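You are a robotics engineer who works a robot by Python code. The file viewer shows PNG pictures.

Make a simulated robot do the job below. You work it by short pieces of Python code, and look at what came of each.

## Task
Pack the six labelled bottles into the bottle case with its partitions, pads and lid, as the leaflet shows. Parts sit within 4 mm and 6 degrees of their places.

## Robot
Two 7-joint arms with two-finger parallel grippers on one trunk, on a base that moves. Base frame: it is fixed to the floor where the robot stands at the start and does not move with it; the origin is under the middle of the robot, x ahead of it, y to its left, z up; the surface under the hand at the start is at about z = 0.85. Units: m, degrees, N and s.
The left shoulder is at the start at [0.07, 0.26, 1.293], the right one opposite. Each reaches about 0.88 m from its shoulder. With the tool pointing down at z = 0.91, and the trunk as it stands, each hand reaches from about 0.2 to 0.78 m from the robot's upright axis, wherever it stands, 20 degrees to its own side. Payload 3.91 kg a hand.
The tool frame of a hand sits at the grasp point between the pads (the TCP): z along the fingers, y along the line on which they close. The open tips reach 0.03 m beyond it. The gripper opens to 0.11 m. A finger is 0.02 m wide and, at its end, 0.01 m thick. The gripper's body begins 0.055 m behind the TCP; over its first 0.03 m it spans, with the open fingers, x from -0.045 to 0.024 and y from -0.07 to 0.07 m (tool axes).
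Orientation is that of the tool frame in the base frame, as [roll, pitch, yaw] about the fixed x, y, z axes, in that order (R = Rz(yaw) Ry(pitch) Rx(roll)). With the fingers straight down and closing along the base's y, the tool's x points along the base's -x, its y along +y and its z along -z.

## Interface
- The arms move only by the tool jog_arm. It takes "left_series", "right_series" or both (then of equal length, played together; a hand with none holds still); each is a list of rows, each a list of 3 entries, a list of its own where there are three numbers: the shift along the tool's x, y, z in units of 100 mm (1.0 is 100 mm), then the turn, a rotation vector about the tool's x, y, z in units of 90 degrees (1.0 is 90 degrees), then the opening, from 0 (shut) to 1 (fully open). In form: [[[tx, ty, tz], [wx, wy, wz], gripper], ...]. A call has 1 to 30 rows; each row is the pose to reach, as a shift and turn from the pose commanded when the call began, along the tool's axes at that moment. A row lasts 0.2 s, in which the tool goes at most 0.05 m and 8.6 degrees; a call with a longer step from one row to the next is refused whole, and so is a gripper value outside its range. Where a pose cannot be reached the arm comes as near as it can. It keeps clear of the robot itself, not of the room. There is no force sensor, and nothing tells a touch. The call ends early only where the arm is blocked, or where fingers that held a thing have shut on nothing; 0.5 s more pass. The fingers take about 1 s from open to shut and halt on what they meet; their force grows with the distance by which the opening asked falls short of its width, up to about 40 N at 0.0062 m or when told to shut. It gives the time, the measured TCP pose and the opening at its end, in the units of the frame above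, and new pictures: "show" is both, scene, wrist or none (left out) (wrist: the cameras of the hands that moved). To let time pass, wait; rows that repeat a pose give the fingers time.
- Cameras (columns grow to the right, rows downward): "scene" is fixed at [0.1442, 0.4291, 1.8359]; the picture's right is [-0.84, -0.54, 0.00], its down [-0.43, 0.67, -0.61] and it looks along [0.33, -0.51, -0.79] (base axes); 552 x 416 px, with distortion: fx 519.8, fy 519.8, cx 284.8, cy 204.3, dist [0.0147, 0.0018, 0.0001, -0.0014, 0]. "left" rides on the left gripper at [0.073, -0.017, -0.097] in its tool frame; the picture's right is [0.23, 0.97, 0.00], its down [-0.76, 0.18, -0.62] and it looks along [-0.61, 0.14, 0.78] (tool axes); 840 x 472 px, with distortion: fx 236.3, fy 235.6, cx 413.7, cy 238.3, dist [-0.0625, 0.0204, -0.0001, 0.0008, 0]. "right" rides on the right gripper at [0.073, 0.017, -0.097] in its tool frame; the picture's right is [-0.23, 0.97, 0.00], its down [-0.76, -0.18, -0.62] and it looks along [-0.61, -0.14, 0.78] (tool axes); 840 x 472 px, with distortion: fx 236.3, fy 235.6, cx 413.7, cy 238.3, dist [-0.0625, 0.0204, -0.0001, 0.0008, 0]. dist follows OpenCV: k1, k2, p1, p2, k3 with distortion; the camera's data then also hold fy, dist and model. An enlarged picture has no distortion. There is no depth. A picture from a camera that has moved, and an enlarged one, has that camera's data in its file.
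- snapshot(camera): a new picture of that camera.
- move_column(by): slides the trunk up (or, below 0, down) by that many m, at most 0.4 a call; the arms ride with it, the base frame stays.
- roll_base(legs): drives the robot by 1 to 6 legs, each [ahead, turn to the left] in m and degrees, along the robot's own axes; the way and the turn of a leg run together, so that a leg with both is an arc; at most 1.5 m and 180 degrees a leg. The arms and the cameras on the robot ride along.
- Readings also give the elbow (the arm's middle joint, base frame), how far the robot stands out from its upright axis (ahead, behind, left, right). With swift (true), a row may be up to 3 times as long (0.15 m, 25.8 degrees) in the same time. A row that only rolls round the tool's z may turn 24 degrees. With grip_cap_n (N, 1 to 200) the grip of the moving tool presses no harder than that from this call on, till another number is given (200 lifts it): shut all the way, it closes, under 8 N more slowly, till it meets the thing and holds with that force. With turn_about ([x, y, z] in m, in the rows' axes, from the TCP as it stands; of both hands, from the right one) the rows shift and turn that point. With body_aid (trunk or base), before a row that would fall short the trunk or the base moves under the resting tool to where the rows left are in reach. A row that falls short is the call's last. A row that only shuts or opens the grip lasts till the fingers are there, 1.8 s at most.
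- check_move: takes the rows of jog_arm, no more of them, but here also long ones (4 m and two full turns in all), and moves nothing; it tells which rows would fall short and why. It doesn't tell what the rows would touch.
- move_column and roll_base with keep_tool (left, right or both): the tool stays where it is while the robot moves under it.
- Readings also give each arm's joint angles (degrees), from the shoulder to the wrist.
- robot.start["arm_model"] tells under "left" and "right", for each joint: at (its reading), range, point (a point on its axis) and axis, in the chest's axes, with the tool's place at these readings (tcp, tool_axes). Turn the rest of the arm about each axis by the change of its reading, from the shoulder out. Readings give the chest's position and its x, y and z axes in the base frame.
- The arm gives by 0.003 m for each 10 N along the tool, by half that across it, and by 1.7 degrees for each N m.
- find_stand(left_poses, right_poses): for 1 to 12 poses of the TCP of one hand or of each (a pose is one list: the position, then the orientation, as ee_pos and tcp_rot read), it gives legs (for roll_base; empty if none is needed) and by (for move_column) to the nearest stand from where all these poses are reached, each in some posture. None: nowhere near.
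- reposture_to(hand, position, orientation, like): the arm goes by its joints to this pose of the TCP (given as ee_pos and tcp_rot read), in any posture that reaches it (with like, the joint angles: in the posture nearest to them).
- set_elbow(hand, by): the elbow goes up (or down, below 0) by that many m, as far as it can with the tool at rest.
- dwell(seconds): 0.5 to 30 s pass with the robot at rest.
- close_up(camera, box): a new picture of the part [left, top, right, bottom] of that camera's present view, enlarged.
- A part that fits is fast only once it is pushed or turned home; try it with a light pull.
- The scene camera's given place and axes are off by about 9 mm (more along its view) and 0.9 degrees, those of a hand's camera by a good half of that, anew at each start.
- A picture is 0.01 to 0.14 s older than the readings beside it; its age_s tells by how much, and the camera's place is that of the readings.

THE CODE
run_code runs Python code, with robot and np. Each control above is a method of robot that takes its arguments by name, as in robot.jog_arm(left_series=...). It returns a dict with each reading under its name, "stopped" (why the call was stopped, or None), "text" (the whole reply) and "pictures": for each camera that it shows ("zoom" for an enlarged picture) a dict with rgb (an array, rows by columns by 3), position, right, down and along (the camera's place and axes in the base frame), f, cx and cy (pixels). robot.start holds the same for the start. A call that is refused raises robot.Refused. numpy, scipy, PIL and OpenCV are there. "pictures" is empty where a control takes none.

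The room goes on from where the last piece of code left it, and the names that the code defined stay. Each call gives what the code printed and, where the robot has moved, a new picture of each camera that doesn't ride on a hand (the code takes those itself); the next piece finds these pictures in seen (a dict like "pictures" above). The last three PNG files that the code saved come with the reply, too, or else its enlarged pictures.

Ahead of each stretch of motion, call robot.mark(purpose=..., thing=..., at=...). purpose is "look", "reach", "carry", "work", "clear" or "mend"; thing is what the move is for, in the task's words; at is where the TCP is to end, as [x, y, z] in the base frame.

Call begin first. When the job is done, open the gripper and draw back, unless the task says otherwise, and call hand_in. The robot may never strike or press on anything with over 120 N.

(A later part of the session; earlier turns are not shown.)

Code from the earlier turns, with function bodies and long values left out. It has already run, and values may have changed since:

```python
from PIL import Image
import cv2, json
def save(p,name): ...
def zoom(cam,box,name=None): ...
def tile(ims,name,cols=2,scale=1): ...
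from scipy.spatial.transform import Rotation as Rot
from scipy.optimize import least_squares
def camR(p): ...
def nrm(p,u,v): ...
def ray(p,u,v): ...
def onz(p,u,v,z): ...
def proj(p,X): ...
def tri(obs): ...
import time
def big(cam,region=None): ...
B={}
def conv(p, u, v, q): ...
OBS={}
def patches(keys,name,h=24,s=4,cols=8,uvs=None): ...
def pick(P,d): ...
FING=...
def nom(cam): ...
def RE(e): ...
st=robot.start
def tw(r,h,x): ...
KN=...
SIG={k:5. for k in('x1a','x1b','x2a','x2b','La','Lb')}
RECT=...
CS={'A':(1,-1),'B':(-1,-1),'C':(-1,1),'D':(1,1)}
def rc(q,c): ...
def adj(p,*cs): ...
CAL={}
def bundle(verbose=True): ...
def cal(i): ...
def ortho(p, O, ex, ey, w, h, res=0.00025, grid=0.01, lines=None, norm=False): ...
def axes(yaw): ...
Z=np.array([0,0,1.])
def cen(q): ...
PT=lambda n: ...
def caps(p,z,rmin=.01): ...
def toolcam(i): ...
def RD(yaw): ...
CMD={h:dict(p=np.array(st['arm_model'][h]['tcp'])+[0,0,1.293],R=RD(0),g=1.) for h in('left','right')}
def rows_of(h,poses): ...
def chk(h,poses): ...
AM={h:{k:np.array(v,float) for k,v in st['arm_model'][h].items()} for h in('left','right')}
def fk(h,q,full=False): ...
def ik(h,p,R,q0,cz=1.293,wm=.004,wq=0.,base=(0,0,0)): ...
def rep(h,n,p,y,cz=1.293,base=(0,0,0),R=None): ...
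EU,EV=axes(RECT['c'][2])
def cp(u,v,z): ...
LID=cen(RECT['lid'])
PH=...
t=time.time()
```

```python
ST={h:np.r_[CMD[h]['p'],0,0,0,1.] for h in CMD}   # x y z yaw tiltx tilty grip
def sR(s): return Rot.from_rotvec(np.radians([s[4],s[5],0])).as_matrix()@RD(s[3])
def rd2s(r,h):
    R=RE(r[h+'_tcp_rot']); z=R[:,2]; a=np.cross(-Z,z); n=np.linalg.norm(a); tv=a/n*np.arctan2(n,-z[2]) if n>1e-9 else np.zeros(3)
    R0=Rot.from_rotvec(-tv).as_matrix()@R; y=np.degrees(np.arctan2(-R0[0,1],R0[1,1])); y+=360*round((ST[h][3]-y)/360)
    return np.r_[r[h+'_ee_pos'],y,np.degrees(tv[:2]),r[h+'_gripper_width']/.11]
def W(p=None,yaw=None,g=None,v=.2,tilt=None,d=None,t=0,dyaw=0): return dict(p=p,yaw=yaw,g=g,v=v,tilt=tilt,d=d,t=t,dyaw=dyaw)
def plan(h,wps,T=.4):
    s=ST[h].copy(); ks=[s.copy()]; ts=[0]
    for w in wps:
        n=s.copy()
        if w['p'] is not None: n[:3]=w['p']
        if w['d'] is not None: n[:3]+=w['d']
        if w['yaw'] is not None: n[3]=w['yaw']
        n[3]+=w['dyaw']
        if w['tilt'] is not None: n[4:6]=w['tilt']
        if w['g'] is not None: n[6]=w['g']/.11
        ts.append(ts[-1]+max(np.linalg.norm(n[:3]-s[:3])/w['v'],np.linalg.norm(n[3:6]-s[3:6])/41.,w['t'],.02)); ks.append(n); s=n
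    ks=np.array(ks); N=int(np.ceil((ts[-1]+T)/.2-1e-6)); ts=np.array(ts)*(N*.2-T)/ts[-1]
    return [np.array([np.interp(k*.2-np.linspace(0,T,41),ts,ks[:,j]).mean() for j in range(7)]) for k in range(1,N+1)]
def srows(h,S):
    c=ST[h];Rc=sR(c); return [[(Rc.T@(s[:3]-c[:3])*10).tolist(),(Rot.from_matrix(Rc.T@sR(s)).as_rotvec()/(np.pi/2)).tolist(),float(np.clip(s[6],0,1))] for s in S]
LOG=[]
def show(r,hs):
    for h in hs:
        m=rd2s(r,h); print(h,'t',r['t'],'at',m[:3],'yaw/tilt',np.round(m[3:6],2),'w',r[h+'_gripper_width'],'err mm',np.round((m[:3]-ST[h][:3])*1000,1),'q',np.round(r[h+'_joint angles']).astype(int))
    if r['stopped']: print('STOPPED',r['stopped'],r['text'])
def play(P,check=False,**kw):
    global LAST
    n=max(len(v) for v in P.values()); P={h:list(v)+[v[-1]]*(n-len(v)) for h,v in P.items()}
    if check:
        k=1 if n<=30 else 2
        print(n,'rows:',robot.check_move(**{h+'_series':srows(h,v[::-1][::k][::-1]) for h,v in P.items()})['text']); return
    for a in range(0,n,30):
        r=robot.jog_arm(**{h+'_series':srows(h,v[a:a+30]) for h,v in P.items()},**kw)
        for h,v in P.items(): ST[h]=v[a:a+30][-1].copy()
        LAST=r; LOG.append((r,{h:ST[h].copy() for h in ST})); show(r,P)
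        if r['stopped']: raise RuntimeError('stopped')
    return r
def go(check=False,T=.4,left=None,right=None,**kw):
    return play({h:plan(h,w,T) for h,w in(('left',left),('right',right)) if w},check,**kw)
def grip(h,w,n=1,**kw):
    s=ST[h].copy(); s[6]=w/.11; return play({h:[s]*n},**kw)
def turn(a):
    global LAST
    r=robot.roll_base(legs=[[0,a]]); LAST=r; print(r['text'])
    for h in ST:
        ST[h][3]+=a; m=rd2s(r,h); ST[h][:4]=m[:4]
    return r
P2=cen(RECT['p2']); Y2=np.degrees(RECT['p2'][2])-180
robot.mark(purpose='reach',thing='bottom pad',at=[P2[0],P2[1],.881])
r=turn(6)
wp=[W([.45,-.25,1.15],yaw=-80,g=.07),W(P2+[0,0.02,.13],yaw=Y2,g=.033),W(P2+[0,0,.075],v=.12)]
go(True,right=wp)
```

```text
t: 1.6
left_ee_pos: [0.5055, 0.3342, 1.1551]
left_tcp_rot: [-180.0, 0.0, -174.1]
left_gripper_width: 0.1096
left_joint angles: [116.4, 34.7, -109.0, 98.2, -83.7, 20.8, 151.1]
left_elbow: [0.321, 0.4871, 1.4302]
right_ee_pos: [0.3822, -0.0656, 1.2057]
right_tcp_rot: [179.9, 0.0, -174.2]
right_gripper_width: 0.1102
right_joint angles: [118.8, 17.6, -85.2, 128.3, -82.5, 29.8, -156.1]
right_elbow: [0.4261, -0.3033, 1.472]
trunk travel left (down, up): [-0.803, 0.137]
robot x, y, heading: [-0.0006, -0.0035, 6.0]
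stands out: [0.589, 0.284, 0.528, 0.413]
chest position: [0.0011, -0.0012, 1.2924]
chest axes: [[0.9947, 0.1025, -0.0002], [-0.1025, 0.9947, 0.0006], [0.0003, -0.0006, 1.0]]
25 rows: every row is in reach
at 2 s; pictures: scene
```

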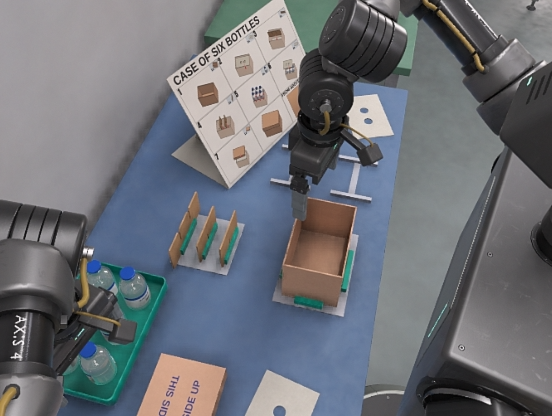

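```python
B['s1']=big('scene'); B['r1']=big('right'); B['l1']=big('left')
def P3(n): return rc(RECT[n[:-1]],n[-1]) if n[:-1] in RECT and n[-1] in CS else CAL['pt',n]
def seed(im,names):
    c=cal(im); ks=[]
    for n in names: OBS[im,n]=proj(c,P3(n))[0]; ks.append((im,n))
    return ks
s=cal('s0')
a=onz(s,582*2,480*2,.855); b=onz(s,800*2,263*2,.855); print('leaflet foot',a,b)
ks=seed('s1',['p2A','p2B','p2C','p2D'])+seed('r1',['cA','cB','cC','cD','p2A','p2B','p2C','p2D','lidA','lidB','lidD','p1A','h1','h3','rB','rC'])+seed('l1',['lidA','lidD','rB','rC'])
Pa=patches(ks,'a.png',h=25,cols=6)
tile([B['s1']['rgb'][300:1000,1300:2200],cv2.resize(B['l1']['rgb'][0:1600,400:2800],None,fx=.4,fy=.4,interpolation=cv2.INTER_AREA)],'b.png')
```

```text
leaflet foot [ 0.6758 -0.1925  0.855 ] [ 0.6584 -0.5834  0.855 ]
at 2 s; pictures: a.png, b.png
```

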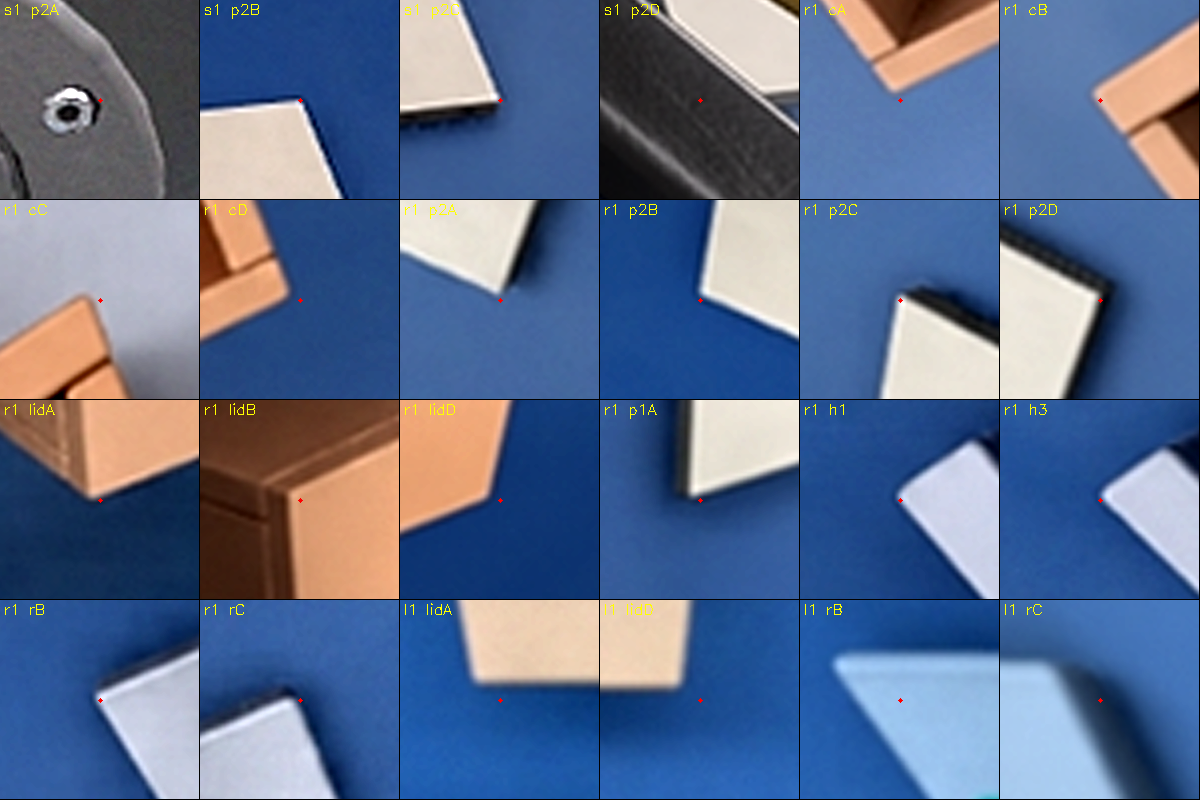

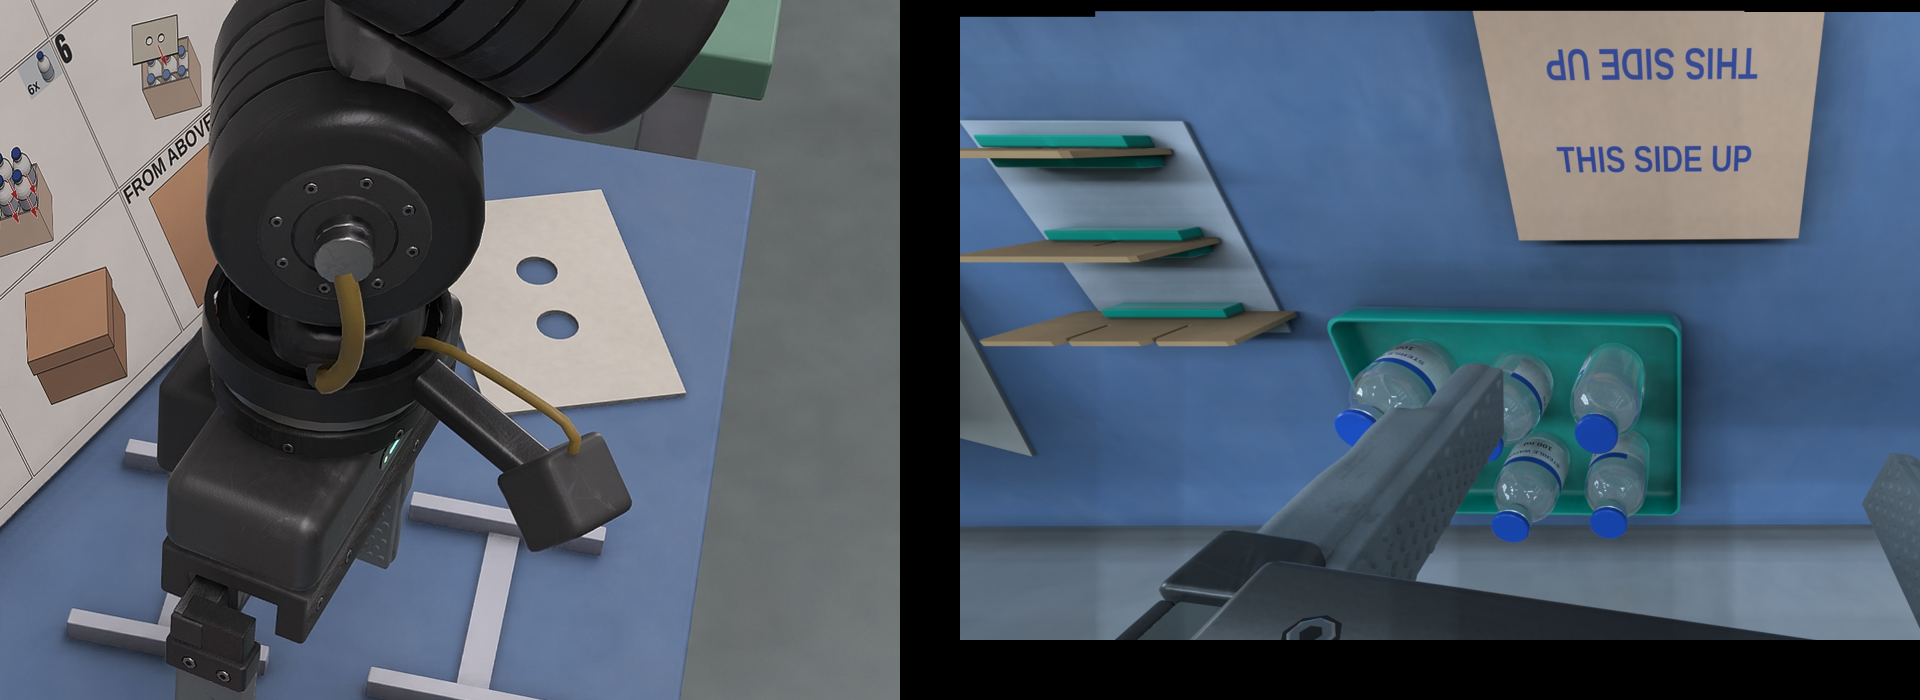

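```python
pick(Pa,{'p2B:s':(302,101),'p2C:s':(499,101),'cA':(893,93),'cB':(1093,94),'cC':(88,293),'cD':(290,294),'p2A':(500,294),'p2B':(701,294),'p2C':(899,294),'p2D':(1100,294),'lidA':(90,498),'lidB':(288,493),'lidD':(488,497),'p1A':(691,496),'h1':(898,494),'h3':(1101,495),'rB':(96,697),'rC':(295,695),'lidA:l':(475,683),'lidD:l':(682,688),'rB:l':(833,661),'rC:l':(1056,667)})
del OBS['s1','p2A'],OBS['s1','p2D']
import inspect
STS=np.array([.0012]*3+[.0015]*3)
RES_HOOK=[]
def bundle(verbose=True):
    isrect=lambda n:n[:-1] in RECT and n[-1] in CS
    free=sorted({n for i,n in OBS if not isrect(n) and sum(1 for j,m in OBS if m==n)>1})
    ims=sorted({i for i,n in OBS}|{k[0] for k in KN})
    P={('cam',c):CAL['cam',c].copy() for c in('scene','left','right')}
    for i in ims:
        if B[i]['cam']!='scene': P['st',i]=CAL.get(('st',i),np.zeros(6)).copy()
    for k in RECT: P['rect',k]=np.array(RECT[k],float)
    for n in free: P['pt',n]=tri([(cal(i),*OBS[i,m]) for i,m in OBS if m==n])[0]
    P['fin',0]=np.array([.01,0,.03])
    ks=list(P); ix=np.cumsum([0]+[len(P[k]) for k in ks]); x0=np.concatenate([P[k] for k in ks])
    def un(x): return {k:x[ix[j]:ix[j+1]] for j,k in enumerate(ks)}
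    def res(x,lab=None):
        Q=un(x); r=[]
        def add(l,v):
            r.append(np.atleast_1d(v))
            if lab is not None: lab.append((l,v))
        C={i:adj(B[i],*([Q['st',i]] if ('st',i) in Q else []),Q['cam',B[i]['cam']]) for i in ims}
        CR={i:np.stack([C[i]['right'],C[i]['down'],C[i]['along']],1) for i in ims}
        def pj(i,X):
            c=(X-C[i]['position'])@CR[i]; return c[:2]/c[2]*C[i]['f']+(C[i]['cx'],C[i]['cy'])
        for (i,n),uv in OBS.items():
            if isrect(n): X=rc(Q['rect',n[:-1]],n[-1])
            elif n in free: X=Q['pt',n]
            else: continue
            add((i,n),(pj(i,X)-uv)/SIG.get((i,n),SIG.get(n,.8)))
        for i,X,uv,s in KN: add((i,'kn'),(pj(i,X)-uv)/s)
        fx,fy,fz=Q['fin',0]
        for i,h,w,(a,b),uv in FING:
            q=adj({**B[i],**nom(h)},Q['cam',h]); add((i,'fin'),(proj(q,[a*fx,b*(w/2+fy),fz])[0]-uv)/3.)
        add('finprior',(Q['fin',0]-[.01,.0005,.03])/.0007)
        add('sc',Q['cam','scene']/np.array([.006,.006,.009,.01,.01,.01]))
        for h in('left','right'): add(h,Q['cam',h]/np.array([.003,.003,.005,.006,.006,.006]))
        for k in ks:
            if k[0]=='st': add(k,Q[k]/STS)
            if k[0]=='rect': add(k,(Q[k]-P[k])/np.array([.1,.1,1,.1,.1,.1]))
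        add('pads',(Q['rect','p1'][3:]-Q['rect','p2'][3:])/.0003)
        add('plate',(Q['rect','p'][2]-Q['rect','c'][2])/.01)
        add('tab',(Q['rect','p2'][5]-Q['pt','tab'][2]-.003)/.0015)
        add('rz',(Q['pt','rB'][2]-Q['pt','rC'][2])/.0002)
        add('rz2',(Q['pt','rB'][2]-Q['rect','p'][5])/.001)
        add('rz3',(Q['rect','p1'][5]-Q['rect','p'][5])/.0015)
        for n in('h2','h3','h4','h5'): add(n,(Q['pt',n][2]-Q['pt','h1'][2])/.0002)
        for f in RES_HOOK: f(Q,add)
        return np.concatenate(r)
    s=least_squares(res,x0,x_scale='jac',loss='soft_l1',f_scale=2.,max_nfev=25); Q=un(s.x); sd=un(np.sqrt(np.diag(np.linalg.pinv(s.jac.T@s.jac))))
    CAL.clear(); CAL.update(Q)
    for k in RECT: RECT[k]=Q['rect',k].copy()
    lab=[];res(s.x,lab); print('cost',s.cost,len(s.fun)-len(s.x),[(l,np.round(v,1)) for l,v in lab if np.abs(v).max()>2.2])
    if verbose:
        for k in ks:
            if k[0]!='pt' or verbose>1: print(k,Q[k],'+-',np.round(sd[k]*1000,1))
bundle(0); print(RECT['p2'])
P2=cen(RECT['p2']); Y2=np.degrees(RECT['p2'][2])-180
wp=[W([.44,-.30,1.13],yaw=-75,g=.07),W(P2+[0,0.01,.12],yaw=Y2,g=.033),W(P2+[0,0,.06],v=.12)]
r=go(right=wp)
B['r2']=big('right')
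def view(i,name='a.png',s=.35): tile([cv2.resize(B[i]['rgb'],None,fx=s,fy=s,interpolation=cv2.INTER_AREA)],name,1)
view('r2')
```

```text
cost 18.175352344477446 169 []
[ 0.515  -0.6082  0.7358  0.1661  0.1088  0.8548]
right t 6.9 at [ 0.5141 -0.6057  0.9155] yaw/tilt [-137.9     0.28   -0.01] w 0.0317 err mm [-0.9  2.5  0.7] q [  92   67 -123   67  -61   12 -123]
at 7 s; pictures: scene, a.png
```

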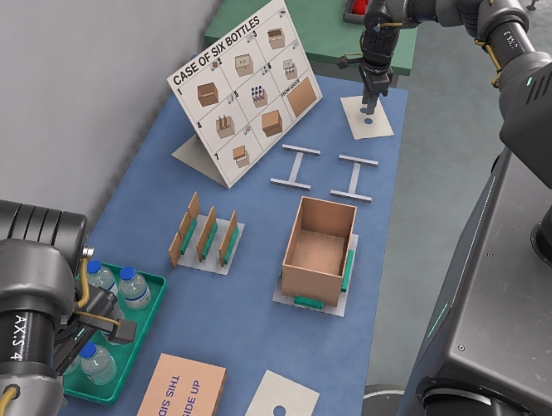

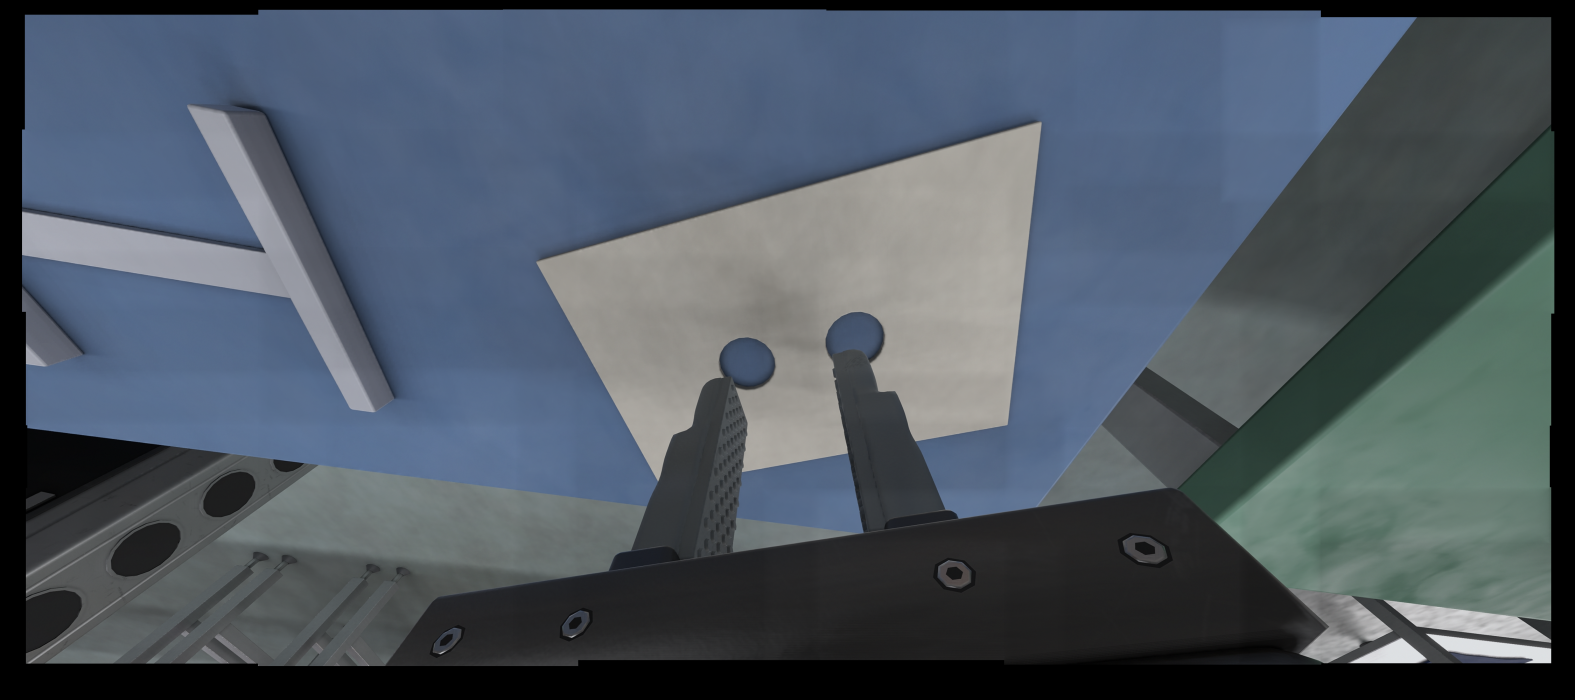

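```python
B['s2']=big('scene')
ks=[]
for n,uv in dict(p2D=(536,262),p2A=(1042,122),p2B=(1008,425)).items(): OBS['r2',n]=np.array(uv)/.35+1; ks.append(('r2',n))
OBS['r2','h3']=np.array([374,412])/.35; ks.append(('r2','h3'))
ks+=seed('s2',['p2A','p2D'])
Pa=patches(ks,'a.png',h=25,cols=6)
tc=toolcam('r2')
w=.0317
def fbox(w,s): return [(s*(w/2+.0007),-.00975),(s*(w/2+.0007),.00975),(s*(w/2+.0102),.00975),(s*(w/2+.0102),-.00975),(s*(w/2+.0007),-.00975)]
tile([ortho(tc,[0,0,.03],[0,1,0],[1,0,0],.08,.04,.00007,.005,lines=[fbox(w,1),fbox(w,-1)],norm=True)],'b.png',1)
print(B['r2']['position'], tw(LAST,'right',[.073,.017,-.097]))
```

```text
[ 0.5805 -0.5708  1.0118] [ 0.5796 -0.5699  1.0127]
at 7 s; pictures: a.png, b.png
```

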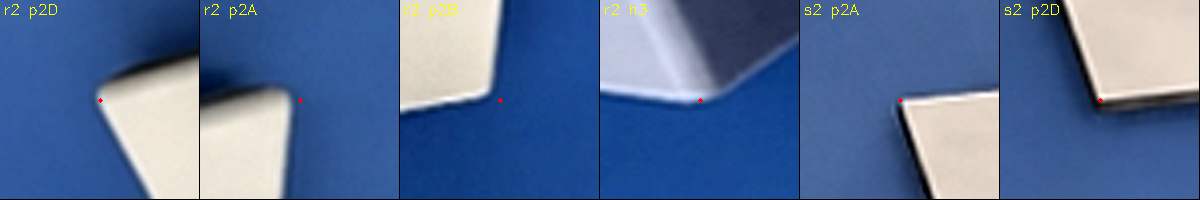

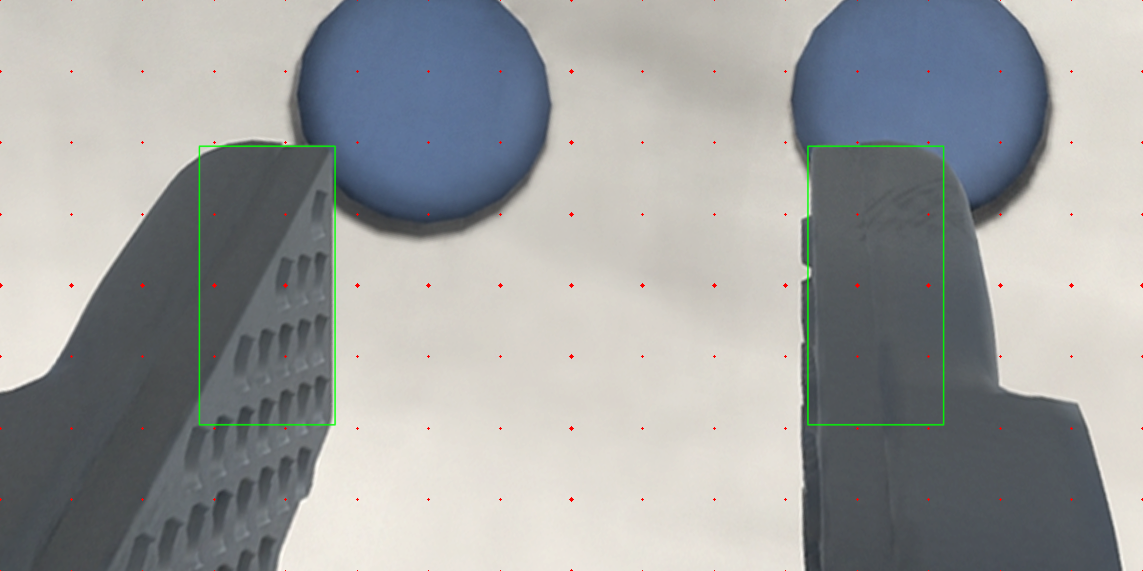

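```python
from scipy.ndimage import map_coordinates, gaussian_filter1d
pick(Pa,{'p2D':(94,95),'p2A':(292,91),'p2B':(491,95),'p2A:s':(902,100),'p2D:s':(1100,103)}); del OBS['r2','h3']
bundle(1)
def feat(p,kind):
    key='_'+kind
    if key not in p:
        a=p['rgb'].astype(np.float32)
        p[key]={'lum':lambda:a.mean(2),'red':lambda:a[...,0],'rb':lambda:a[...,0]-a[...,2],'blue':lambda:a[...,2]-a[...,1]}[kind]()
    return p[key]
def edgepts(c,F,a,b,pol,rng=10,n=30,thr=2.):
    # pol>0: feature is higher on the left of a->b (seen from above); 0: any
    X=np.linspace(a,b,n); uv=proj(c,X); d=uv[-1]-uv[0]; d/=np.linalg.norm(d); nn=np.array([d[1],-d[0]]); s=np.arange(-rng-3,rng+3.01,.25); out=[]
    for q in uv:
        G=q+s[:,None,None]*nn+np.arange(-3,4)[None,:,None]*d
        if G[...,0].min()<0 or G[...,1].min()<0 or G[...,0].max()>=F.shape[1]-1 or G[...,1].max()>=F.shape[0]-1: continue
        if (c['rgb'][G[...,1].astype(int),G[...,0].astype(int)].sum(-1)==0).any(): continue
        g=gaussian_filter1d(map_coordinates(F,[G[...,1],G[...,0]],order=1).mean(1),3,order=1)*4
        g=g*pol if pol else np.abs(g); g[:12]=0; g[-12:]=0; k=g.argmax()
        if g[k]>thr and 12<k<len(s)-13: out.append(q+s[k]*nn)
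    return np.array(out).reshape(-1,2)
def fit(views,model,x0,prior,rngs=(25,8,4),quiet=False):
    # views: list of (cam, featimg, [edge ids]); model(x)->{id:(a,b,pol)}
    x0=np.array(x0,float); x=x0.copy()
    for rng in rngs:
        M=model(x); E=[(c,k,edgepts(c,F,*M[k],rng=rng)) for c,F,ids in views for k in ids]; E=[e for e in E if len(e[2])>3]
        def res(x,sp=False):
            M=model(x); r=[]
            for c,k,pts_ in E:
                a,b=proj(c,M[k][:2]); d=(b-a)/np.linalg.norm(b-a); r.append((pts_-a)@[d[1],-d[0]])
            return r if sp else np.concatenate(r+[(x-x0)/prior]*9)
        x=least_squares(res,x,loss='soft_l1' if rng==rngs[0] else 'cauchy',f_scale=1.,x_scale=np.array(prior)).x
    if not quiet: print('edges',[(k,len(r),round(float(np.median(r)),1),round(float(np.median(np.abs(r))),1)) for (c,k,_),r in zip(E,res(x,True))])
    return x
def pose(x): 
    R=Rot.from_rotvec(x[3:6]).as_matrix(); return lambda *p:x[:3]+R@np.array(p)
def padT(x):  # in the tool frame (z down)
    f=pose(x); a,b=RECT['p2'][4]/2,RECT['p2'][3]/2
    return {'+x':(f(a,b,0),f(a,-b,0),1),'-y':(f(a,-b,0),f(-a*.7,-b,0),1),'-x1':(f(-a,-.03,0),f(-a,.01,0),1),'-x2':(f(-a,.05,0),f(-a,b,0),1),'+y':(f(-a,b,0),f(a,b,0),1)}
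x=fit([(toolcam('r2'),feat(B['r2'],'red'),['+x','-y','-x1','-x2','+y'])],padT,[0,0,.06,0,0,0],[.01]*3+[.05]*3)
print(x[:3]*1000,np.degrees(x[3:]))
```

```text
cost 19.729398032572302 179 []
('cam', 'scene') [ 0.0036 -0.0021  0.0017  0.0054  0.0157 -0.0078] +- [1.6 1.5 1.6 1.3 1.4 1.4]
('cam', 'left') [-0.0033  0.0017  0.0057 -0.0017  0.006   0.002 ] +- [0.4 0.7 0.9 3.8 2.  1.5]
('cam', 'right') [-0.0013  0.002   0.0038  0.0051 -0.0069 -0.0015] +- [0.3 0.4 0.8 1.4 1.6 1.4]
('st', 'l0') [ 0.0007 -0.0006 -0.0004  0.0003 -0.0004  0.0002] +- [0.8 0.8 0.8 1.4 1.2 1.1]
('st', 'l1') [ 0.0011  0.0001  0.0004 -0.0002  0.0016 -0.0005] +- [0.8 0.8 0.8 1.4 1.3 1.1]
('st', 'r0') [-0.     -0.0002  0.0004  0.0004 -0.0001  0.0003] +- [0.6 0.6 0.7 1.1 1.  0.9]
('st', 'r1') [ 0.0004  0.0004 -0.0001  0.0002 -0.0004 -0.0001] +- [0.6 0.6 0.7 1.1 1.  0.9]
('st', 'r2') [-0.0004  0.0005 -0.0003 -0.0004  0.0002 -0.0002] +- [1.1 0.9 0.9 1.4 1.4 1.2]
('rect', 'c') [ 0.3861 -0.1201  0.3316  0.1754  0.1177  0.9764] +- [0.6 0.6 1.5 0.4 0.3 1. ]
('rect', 'lid') [0.4382 0.2867 0.3388 0.1837 0.1257 0.8865] +- [0.8 0.9 1.5 0.5 0.3 1. ]
('rect', 'p1') [0.2852 0.2047 0.1459 0.1669 0.1091 0.8532] +- [0.8 0.9 4.1 0.5 0.3 1.1]
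('rect', 'p2') [ 0.5164 -0.6107  0.7359  0.1669  0.1092  0.8532] +- [0.9 1.1 1.7 0.4 0.3 1.1]
('rect', 'p') [ 0.3859 -0.1199  0.3316  0.2089  0.1514  0.8541] +- [0.6 0.6 1.8 0.5 0.5 1.2]
('fin', 0) [0.0098 0.0008 0.03  ] +- [0.1 0.4 0.6]
edges [('+x', 29, -0.0, 0.0), ('-x1', 30, 0.0, 0.0), ('-x2', 30, -0.0, 0.0)]
[-1.7518  0.0061 60.9882] [-0.2067  0.1336 -0.0861]
at 7 s; pictures: none, as the robot has not moved
```

```python
x=fit([(toolcam('r2'),feat(B['r2'],'red'),['+x','-y','-x1','-x2','+y'])],padT,[0,0,.06,0,0,0],[.01]*3+[.05]*3,rngs=(70,10,4))
print(x[:3]*1000,np.degrees(x[3:]))
circ=lambda x,y,r:[(x+r*np.cos(t),y+r*np.sin(t)) for t in np.linspace(0,2*np.pi,40)]
Rp=Rot.from_rotvec(x[3:]).as_matrix()
tile([ortho(toolcam('r2'),x[:3],Rp[:,1],Rp[:,0],.08,.04,.00008,.005,lines=[fbox(.0317,1),fbox(.0317,-1)],norm=True)],'b.png',1)
```

```text
edges [('+x', 30, -0.2, 0.2), ('-y', 30, 0.3, 0.3), ('-x1', 30, -0.2, 0.2), ('-x2', 30, 0.0, 0.0), ('+y', 30, 0.3, 0.3)]
[-1.8926  4.8121 61.7591] [-0.2386 -0.4411 -0.0743]
at 7 s; pictures: b.png
```

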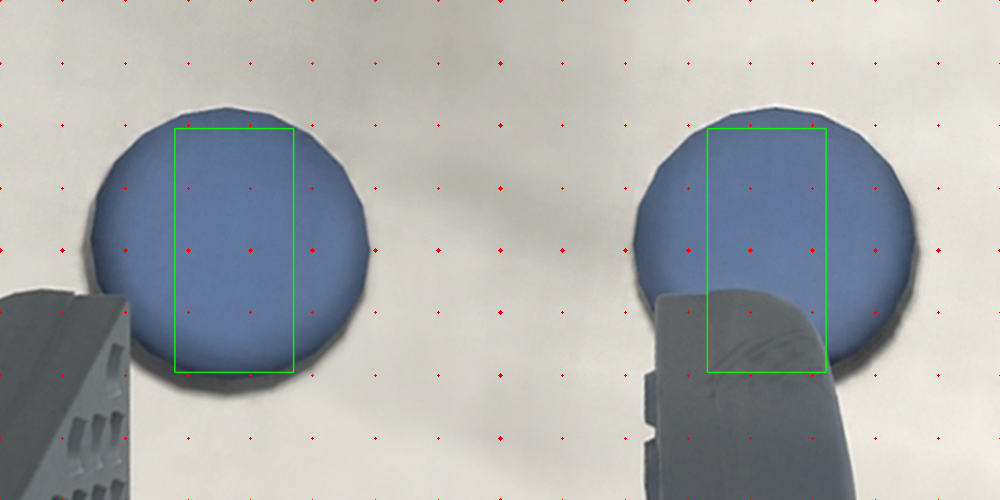

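```python
Rt=RE(LAST['right_tcp_rot'])
d=Rt@(x[:3]-[0,0,.03])+.003*Z
print(d)
r=go(right=[W(d=d*[1,1,.6],g=.035,tilt=[-.28,0],dyaw=.07,v=.06),W(d=d*[0,0,.4],v=.04)])
B['r3']=big('right',[200,20,640,330])
x=fit([(toolcam('r3'),feat(B['r3'],'red'),['+x','-y','-x1','-x2','+y'])],padT,[0,0,.033,0,0,0],[.01]*3+[.05]*3,rngs=(40,10,4))
print(x[:3]*1000,np.degrees(x[3:]))
w=r['right_gripper_width']
tile([ortho(toolcam('r3'),[0,0,.03],[0,1,0],[1,0,0],.08,.04,.00008,.005,lines=[fbox(w,1),fbox(w,-1)],norm=True)],'b.png',1)
```

```text
[ 0.0018 -0.0047 -0.0288]
right t 8.3 at [ 0.5158 -0.61    0.8844] yaw/tilt [-138.     -0.42    0.16] w 0.0348 err mm [-1.1  2.9 -1.6] q [  87   65 -123   64  -57   13 -123]
edges [('+x', 30, -0.0, 0.1), ('-y', 30, 0.3, 0.3), ('-x1', 30, -0.2, 0.2), ('-x2', 30, 0.0, 0.0), ('+y', 30, 0.2, 0.3)]
[ 0.011   0.6145 32.5395] [ 0.1678  0.1327 -0.0835]
at 8 s; pictures: scene, b.png
```

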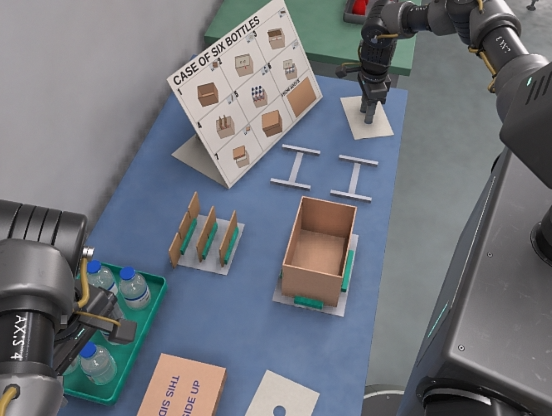

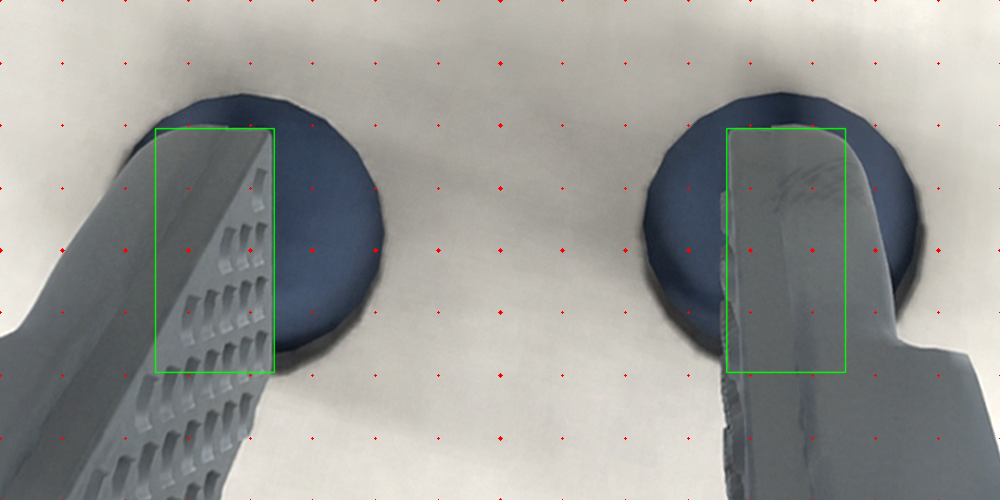

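```python
d=Rt@(x[:3]-[0,0,.03])
r=go(right=[W(d=d*[1,1,.5],v=.02),W(d=d*[0,0,.5]-.0031*Z,v=.015)])
def padm(key,h='right',z=.028,reg=[200,20,640,330],ids=['+x','-y','-x1','-x2','+y']):
    B[key]=big(h,reg)
    x=fit([(toolcam(key),feat(B[key],'red'),ids)],padT,[0,0,z,0,0,0],[.01]*3+[.05]*3,rngs=(30,10,4))
    print('pad in tool',x[:3]*1000,np.degrees(x[3:])); return x
x=padm('r4')
tile([ortho(toolcam('r4'),[0,0,.03],[0,1,0],[1,0,0],.08,.04,.00008,.005,lines=[fbox(w,1),fbox(w,-1)],norm=True)],'b.png',1)
```

```text
right t 9.3 at [ 0.5175 -0.6119  0.8811] yaw/tilt [-138.     -0.42    0.16] w 0.035 err mm [0.2 1.4 0.8] q [  86   64 -123   63  -56   14 -123]
edges [('+x', 30, -0.1, 0.2), ('-y', 30, 0.2, 0.3), ('-x1', 30, -0.3, 0.3), ('-x2', 28, -0.0, 0.0), ('+y', 30, 0.3, 0.4)]
pad in tool [ 0.0433 -0.8704 27.4638] [ 0.1866  0.1413 -0.0908]
at 9 s; pictures: scene, b.png
```

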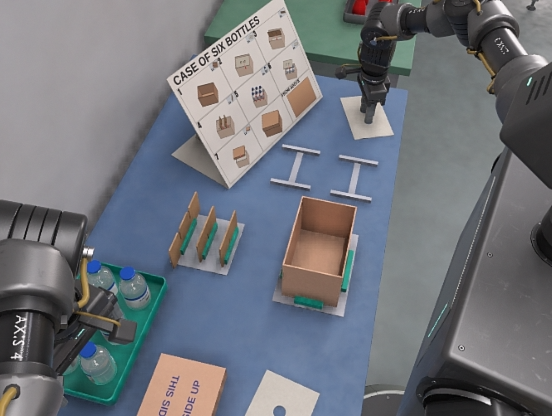

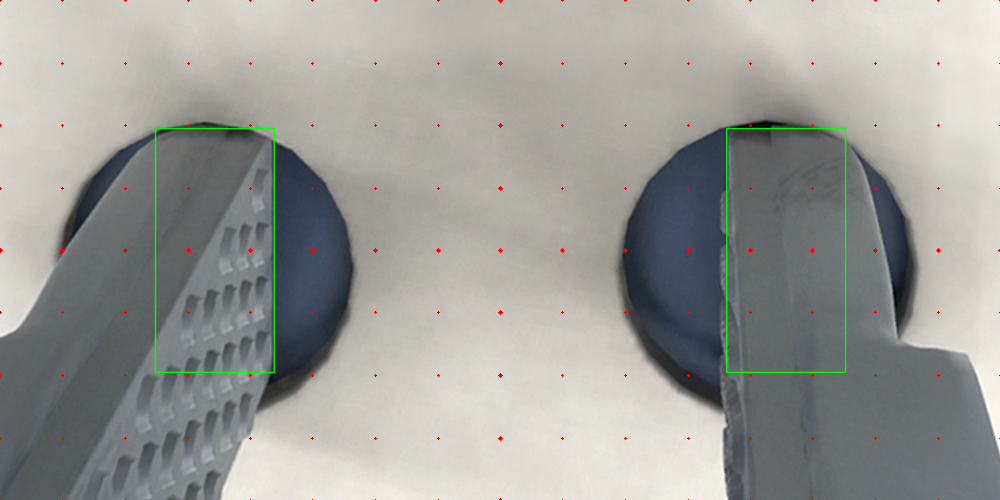

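```python
r=grip('right',0,grip_cap_n=14)
x=padm('r5')
EU,EV=axes(RECT['c'][2]); CY=np.degrees(RECT['c'][2]); RIM=RECT['c'][5]
OFF={'right':np.array([-.0006,.0022,0]),'left':np.zeros(3)}
wp=[W(d=.03*Z,v=.06),W([.49,-.52,1.0],yaw=-143),W(cp(0.01,-.1,1.045),yaw=CY-180,tilt=[0,0]),W(cp(0,0,1.035)-OFF['right'],v=.15),W(cp(0,0,RIM+.03+.008)-OFF['right'],v=.06)]
go(True,right=wp)
```

```text
right t 11.3 at [ 0.5175 -0.6114  0.8811] yaw/tilt [-138.     -0.34    0.23] w 0.0203 err mm [0.2 1.9 0.8] q [  86   64 -123   63  -56   14 -123]
edges [('+x', 30, -0.0, 0.2), ('-y', 30, 0.2, 0.3), ('-x1', 24, -0.3, 0.3), ('-x2', 30, -0.0, 0.0), ('+y', 29, 0.3, 0.5)]
pad in tool [-0.1302 -0.0482 27.4217] [ 0.091   0.1465 -0.0369]
21 rows: every row is in reach
at 11 s; pictures: scene, 340_zoom.png, 341_zoom.png, 342_zoom.png
```

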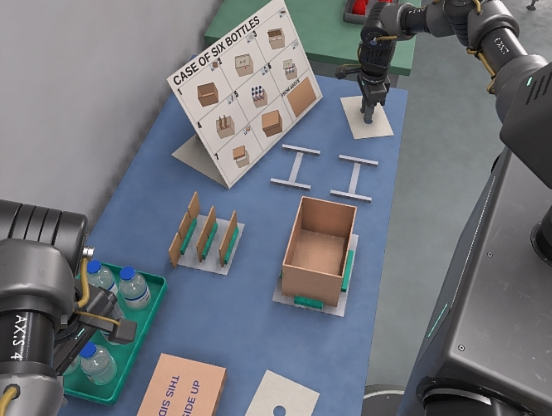

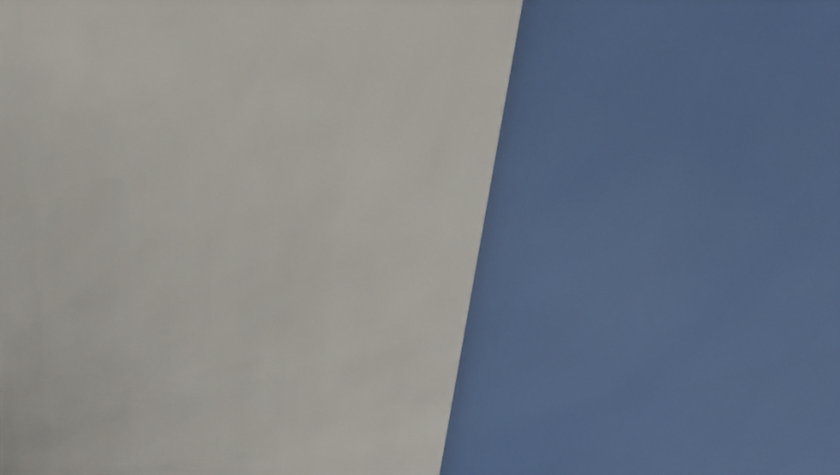

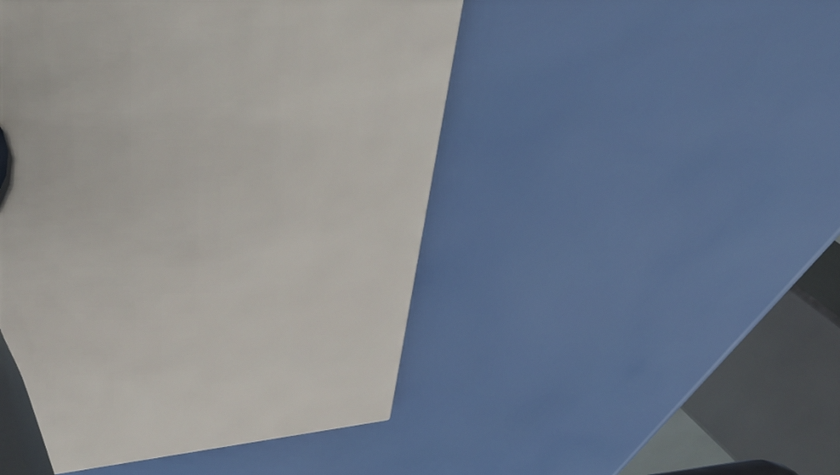

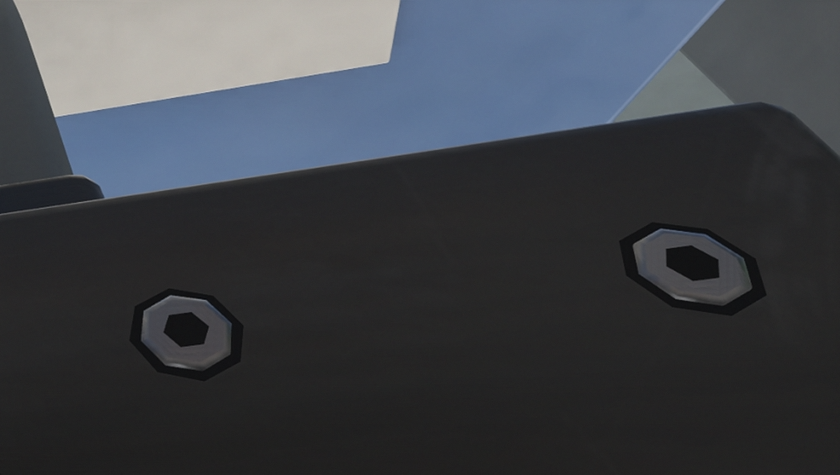

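```python
robot.mark(purpose='carry',thing='bottom pad',at=cp(0,0,.888).tolist())
wp=[W(d=.03*Z,v=.06),W([.485,-.50,1.0],yaw=-143),W(cp(0.02,-.19,1.035),yaw=CY-180,tilt=[0,0]),W(cp(0,-.05,1.026)-OFF['right'],v=.15)]
r=go(right=wp)
x=padm('r6',reg=None)
view('r6')
```

```text
right t 15.6 at [ 0.4029 -0.1671  1.0256] yaw/tilt [-161.1    -0.25    0.12] w 0.0203 err mm [-0.1  2.5 -0.4] q [ 105   30 -112  135  -71   -1    0]
edges [('+x', 23, -0.1, 0.1), ('-y', 28, 0.6, 1.0), ('-x1', 24, -0.6, 0.6), ('-x2', 30, -0.0, 0.0), ('+y', 17, 0.5, 1.0)]
pad in tool [ 0.2675 -0.1649 27.4319] [ 0.0344 -0.1305 -0.0457]
at 16 s; pictures: scene, a.png
```

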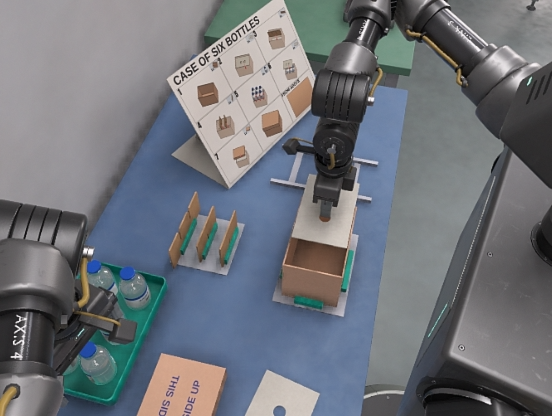

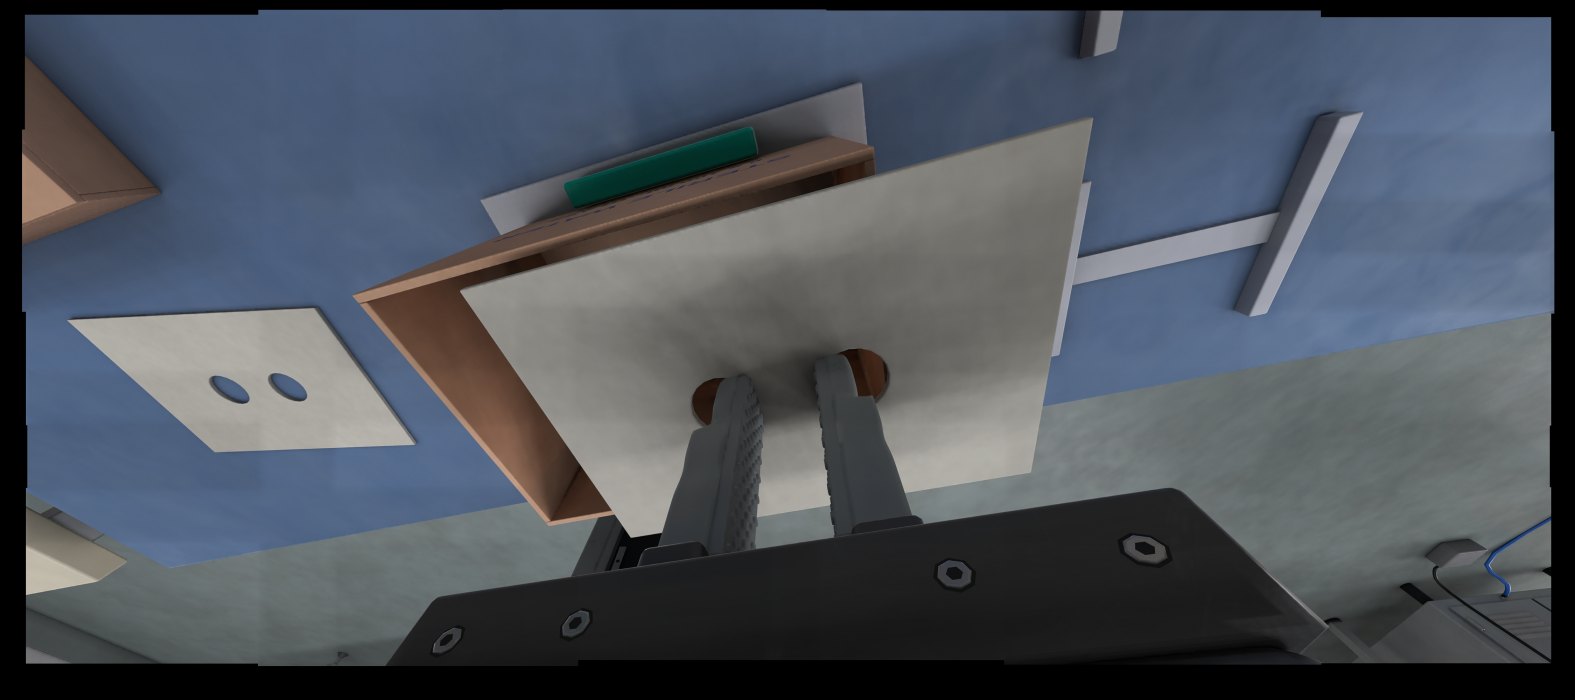

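```python
ks=[]
for n,uv in dict(cD=(353,296),cC=(549,525),cA=(874,149),pD=(481,200),pA=(861,83),p1A=(316,308),p1B=(414,443),p1C=(215,452),p1D=(68,320),h3=(1266,313),h4=(1122,48)).items():
    if n=='h4': continue
    OBS['r6',n]=np.array(uv)/.35; ks.append(('r6',n))
Pa=patches(ks,'a.png',h=25,cols=5)
```

```text
at 16 s; pictures: a.png
```

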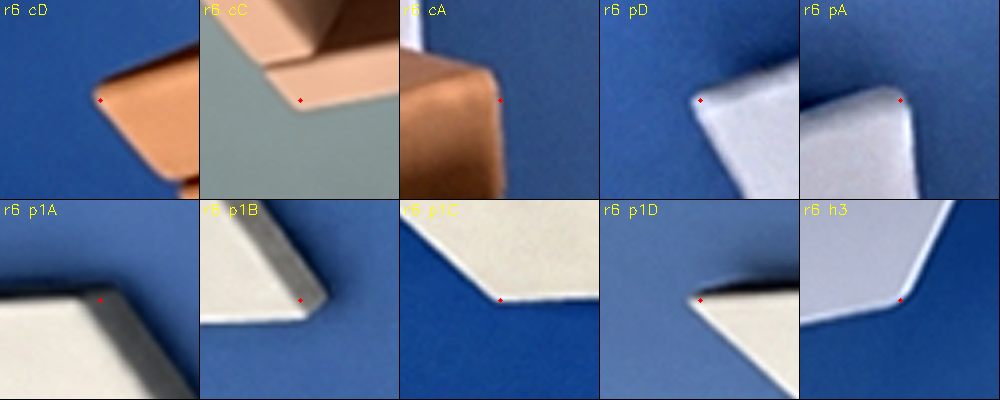

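```python
pick(Pa,dict(cD=(89,94),cC=(299,112),cA=(496,72),pD=(688,99),pA=(907,88),p1A=(78,299),p1B=(308,319),p1C=(499,303),p1D=(685,298),h3=(902,303)))
SIG['r6','cA']=1.5
bundle(1)
def toolpose(i):  # calibrated pose of the tool in the base frame for a picture
    c=cal(i);t=toolcam(i); R=camR(c)@camR(t).T; return c['position']-R@t['position'],R
def upd():
    global EU,EV,CY,RIM
    EU,EV=axes(RECT['c'][2]); CY=np.degrees(RECT['c'][2]); RIM=RECT['c'][5]
def uvz(p): d=np.array(p)-cp(0,0,0); return np.array([d@EU,d@EV,d[2]])
def R2s(p,R,h): return rd2s({h+'_tcp_rot':Rot.from_matrix(R).as_euler('xyz',degrees=True),h+'_ee_pos':p,h+'_gripper_width':0},h)
upd(); p,R=toolpose('r6'); print(uvz(p),R2s(p,R,'right'),CY-180,ST['right'])
print('pad thickness',RECT['p1'][5]-[tri([(cal('r6'),*(OBS['r6','p1A']+np.array([41,-9])/4)),({**cal('r6'),'position':P3('p1A')+Z,'right':np.array([1.,0,0]),'down':np.array([0,-1.,0]),'along':-Z},2230,1300)])[0][2]])
def nop(): Image.fromarray(np.zeros((8,8,3),np.uint8)).save('n.png')
```

```text
cost 21.723502179731376 199 []
('cam', 'scene') [ 0.0039 -0.0027  0.0014  0.0048  0.0155 -0.0078] +- [1.5 1.3 1.6 1.  1.3 1.3]
('cam', 'left') [-0.0034  0.0017  0.0056 -0.0017  0.0062  0.0021] +- [0.4 0.6 0.8 3.7 1.9 1.5]
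('cam', 'right') [-0.0013  0.002   0.0037  0.0052 -0.0066 -0.0012] +- [0.3 0.4 0.7 1.1 1.2 1.3]
('st', 'l0') [ 0.0008 -0.0006 -0.0003  0.0003 -0.0004  0.0002] +- [0.7 0.8 0.8 1.4 1.2 1.1]
('st', 'l1') [ 0.0011  0.      0.0005 -0.0002  0.0016 -0.0005] +- [0.8 0.8 0.8 1.4 1.3 1.1]
('st', 'r0') [ 0.     -0.0004  0.0005  0.0003 -0.0004  0.    ] +- [0.6 0.6 0.7 1.  0.9 0.8]
('st', 'r1') [ 0.0004  0.0002  0.0001  0.0001 -0.0006 -0.0004] +- [0.6 0.6 0.7 1.1 0.9 0.8]
('st', 'r2') [-0.0006  0.0004 -0.     -0.0004  0.0002 -0.0003] +- [1.  0.8 0.8 1.4 1.3 1.1]
('st', 'r6') [ 0.0003  0.0001 -0.0009  0.0003  0.0004  0.0008] +- [0.6 0.7 0.6 1.2 1.  0.9]
('rect', 'c') [ 0.3859 -0.12    0.3317  0.1752  0.1177  0.9767] +- [0.5 0.5 1.5 0.4 0.2 0.9]
('rect', 'lid') [0.4381 0.2868 0.3388 0.1838 0.1257 0.8864] +- [0.7 0.8 1.5 0.4 0.3 1. ]
('rect', 'p1') [0.285  0.2047 0.1456 0.1669 0.1093 0.8531] +- [0.7 0.8 1.8 0.4 0.2 1. ]
('rect', 'p2') [ 0.5163 -0.6106  0.7359  0.1669  0.1092  0.8531] +- [0.9 1.1 1.6 0.4 0.2 1. ]
('rect', 'p') [ 0.3858 -0.1199  0.3316  0.209   0.1515  0.854 ] +- [0.5 0.5 1.5 0.4 0.3 1. ]
('fin', 0) [0.0098 0.0009 0.03  ] +- [0.1 0.3 0.6]
[ 0.     -0.0494  1.0257] [   0.402    -0.1667    1.0257 -161.0648   -0.2081    0.1063    0.    ] -160.9954617100753 [   0.403    -0.1696    1.026  -161.0014    0.        0.        0.    ]
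pad thickness [0.0023]
at 16 s; pictures: none, as the robot has not moved
```

```python
off=p-ST['right'][:3]
r=go(right=[W(cp(0,-.003,1.018)-off,tilt=[.2,-.1],dyaw=.07,v=.1),W(cp(0,0,RIM+.033)-off,v=.04)])
x=padm('r7')
def caseT(x):
    f=pose(x); a,b=RECT['c'][4]/2,RECT['c'][3]/2
    return {'+x':(f(a,b,0),f(a,-b,0),1),'-y':(f(a,-b,0),f(-a*.7,-b,0),1),'-x1':(f(-a,-.03,0),f(-a,.0,0),1),'-x2':(f(-a,.05,0),f(-a,b,0),1),'+y':(f(-a,b,0),f(a,b,0),1)}
def rect(a,b,x=0,y=0): return [(x-a,y-b),(x+a,y-b),(x+a,y+b),(x-a,y+b),(x-a,y-b)]
B['s7']=big('scene',[260,180,380,320])
tile([ortho(toolcam('r7'),[0,0,.033],[0,1,0],[1,0,0],.2,.14,.00025,None,lines=[rect(.0876+.002,.05885+.002)],norm=True),ortho(cal('s7'),cp(0,0,RIM),-EV,EU,.2,.14,.00025,None,norm=True)],'a.png')
```

```text
right t 17.1 at [ 0.3884 -0.1206  1.0094] yaw/tilt [-161.1     0.32    0.  ] w 0.0203 err mm [ 1.5  2.3 -0.6] q [ 102   22 -111  134  -70   -4    7]
edges [('+x', 19, -0.2, 0.2), ('-y', 30, 0.1, 0.5), ('-x1', 24, -0.2, 0.2), ('-x2', 30, 0.0, 0.0), ('+y', 30, -0.0, 0.0)]
pad in tool [ 0.4097  0.0771 27.0829] [ 0.0073 -0.0137 -0.0786]
at 17 s; pictures: scene, a.png
```

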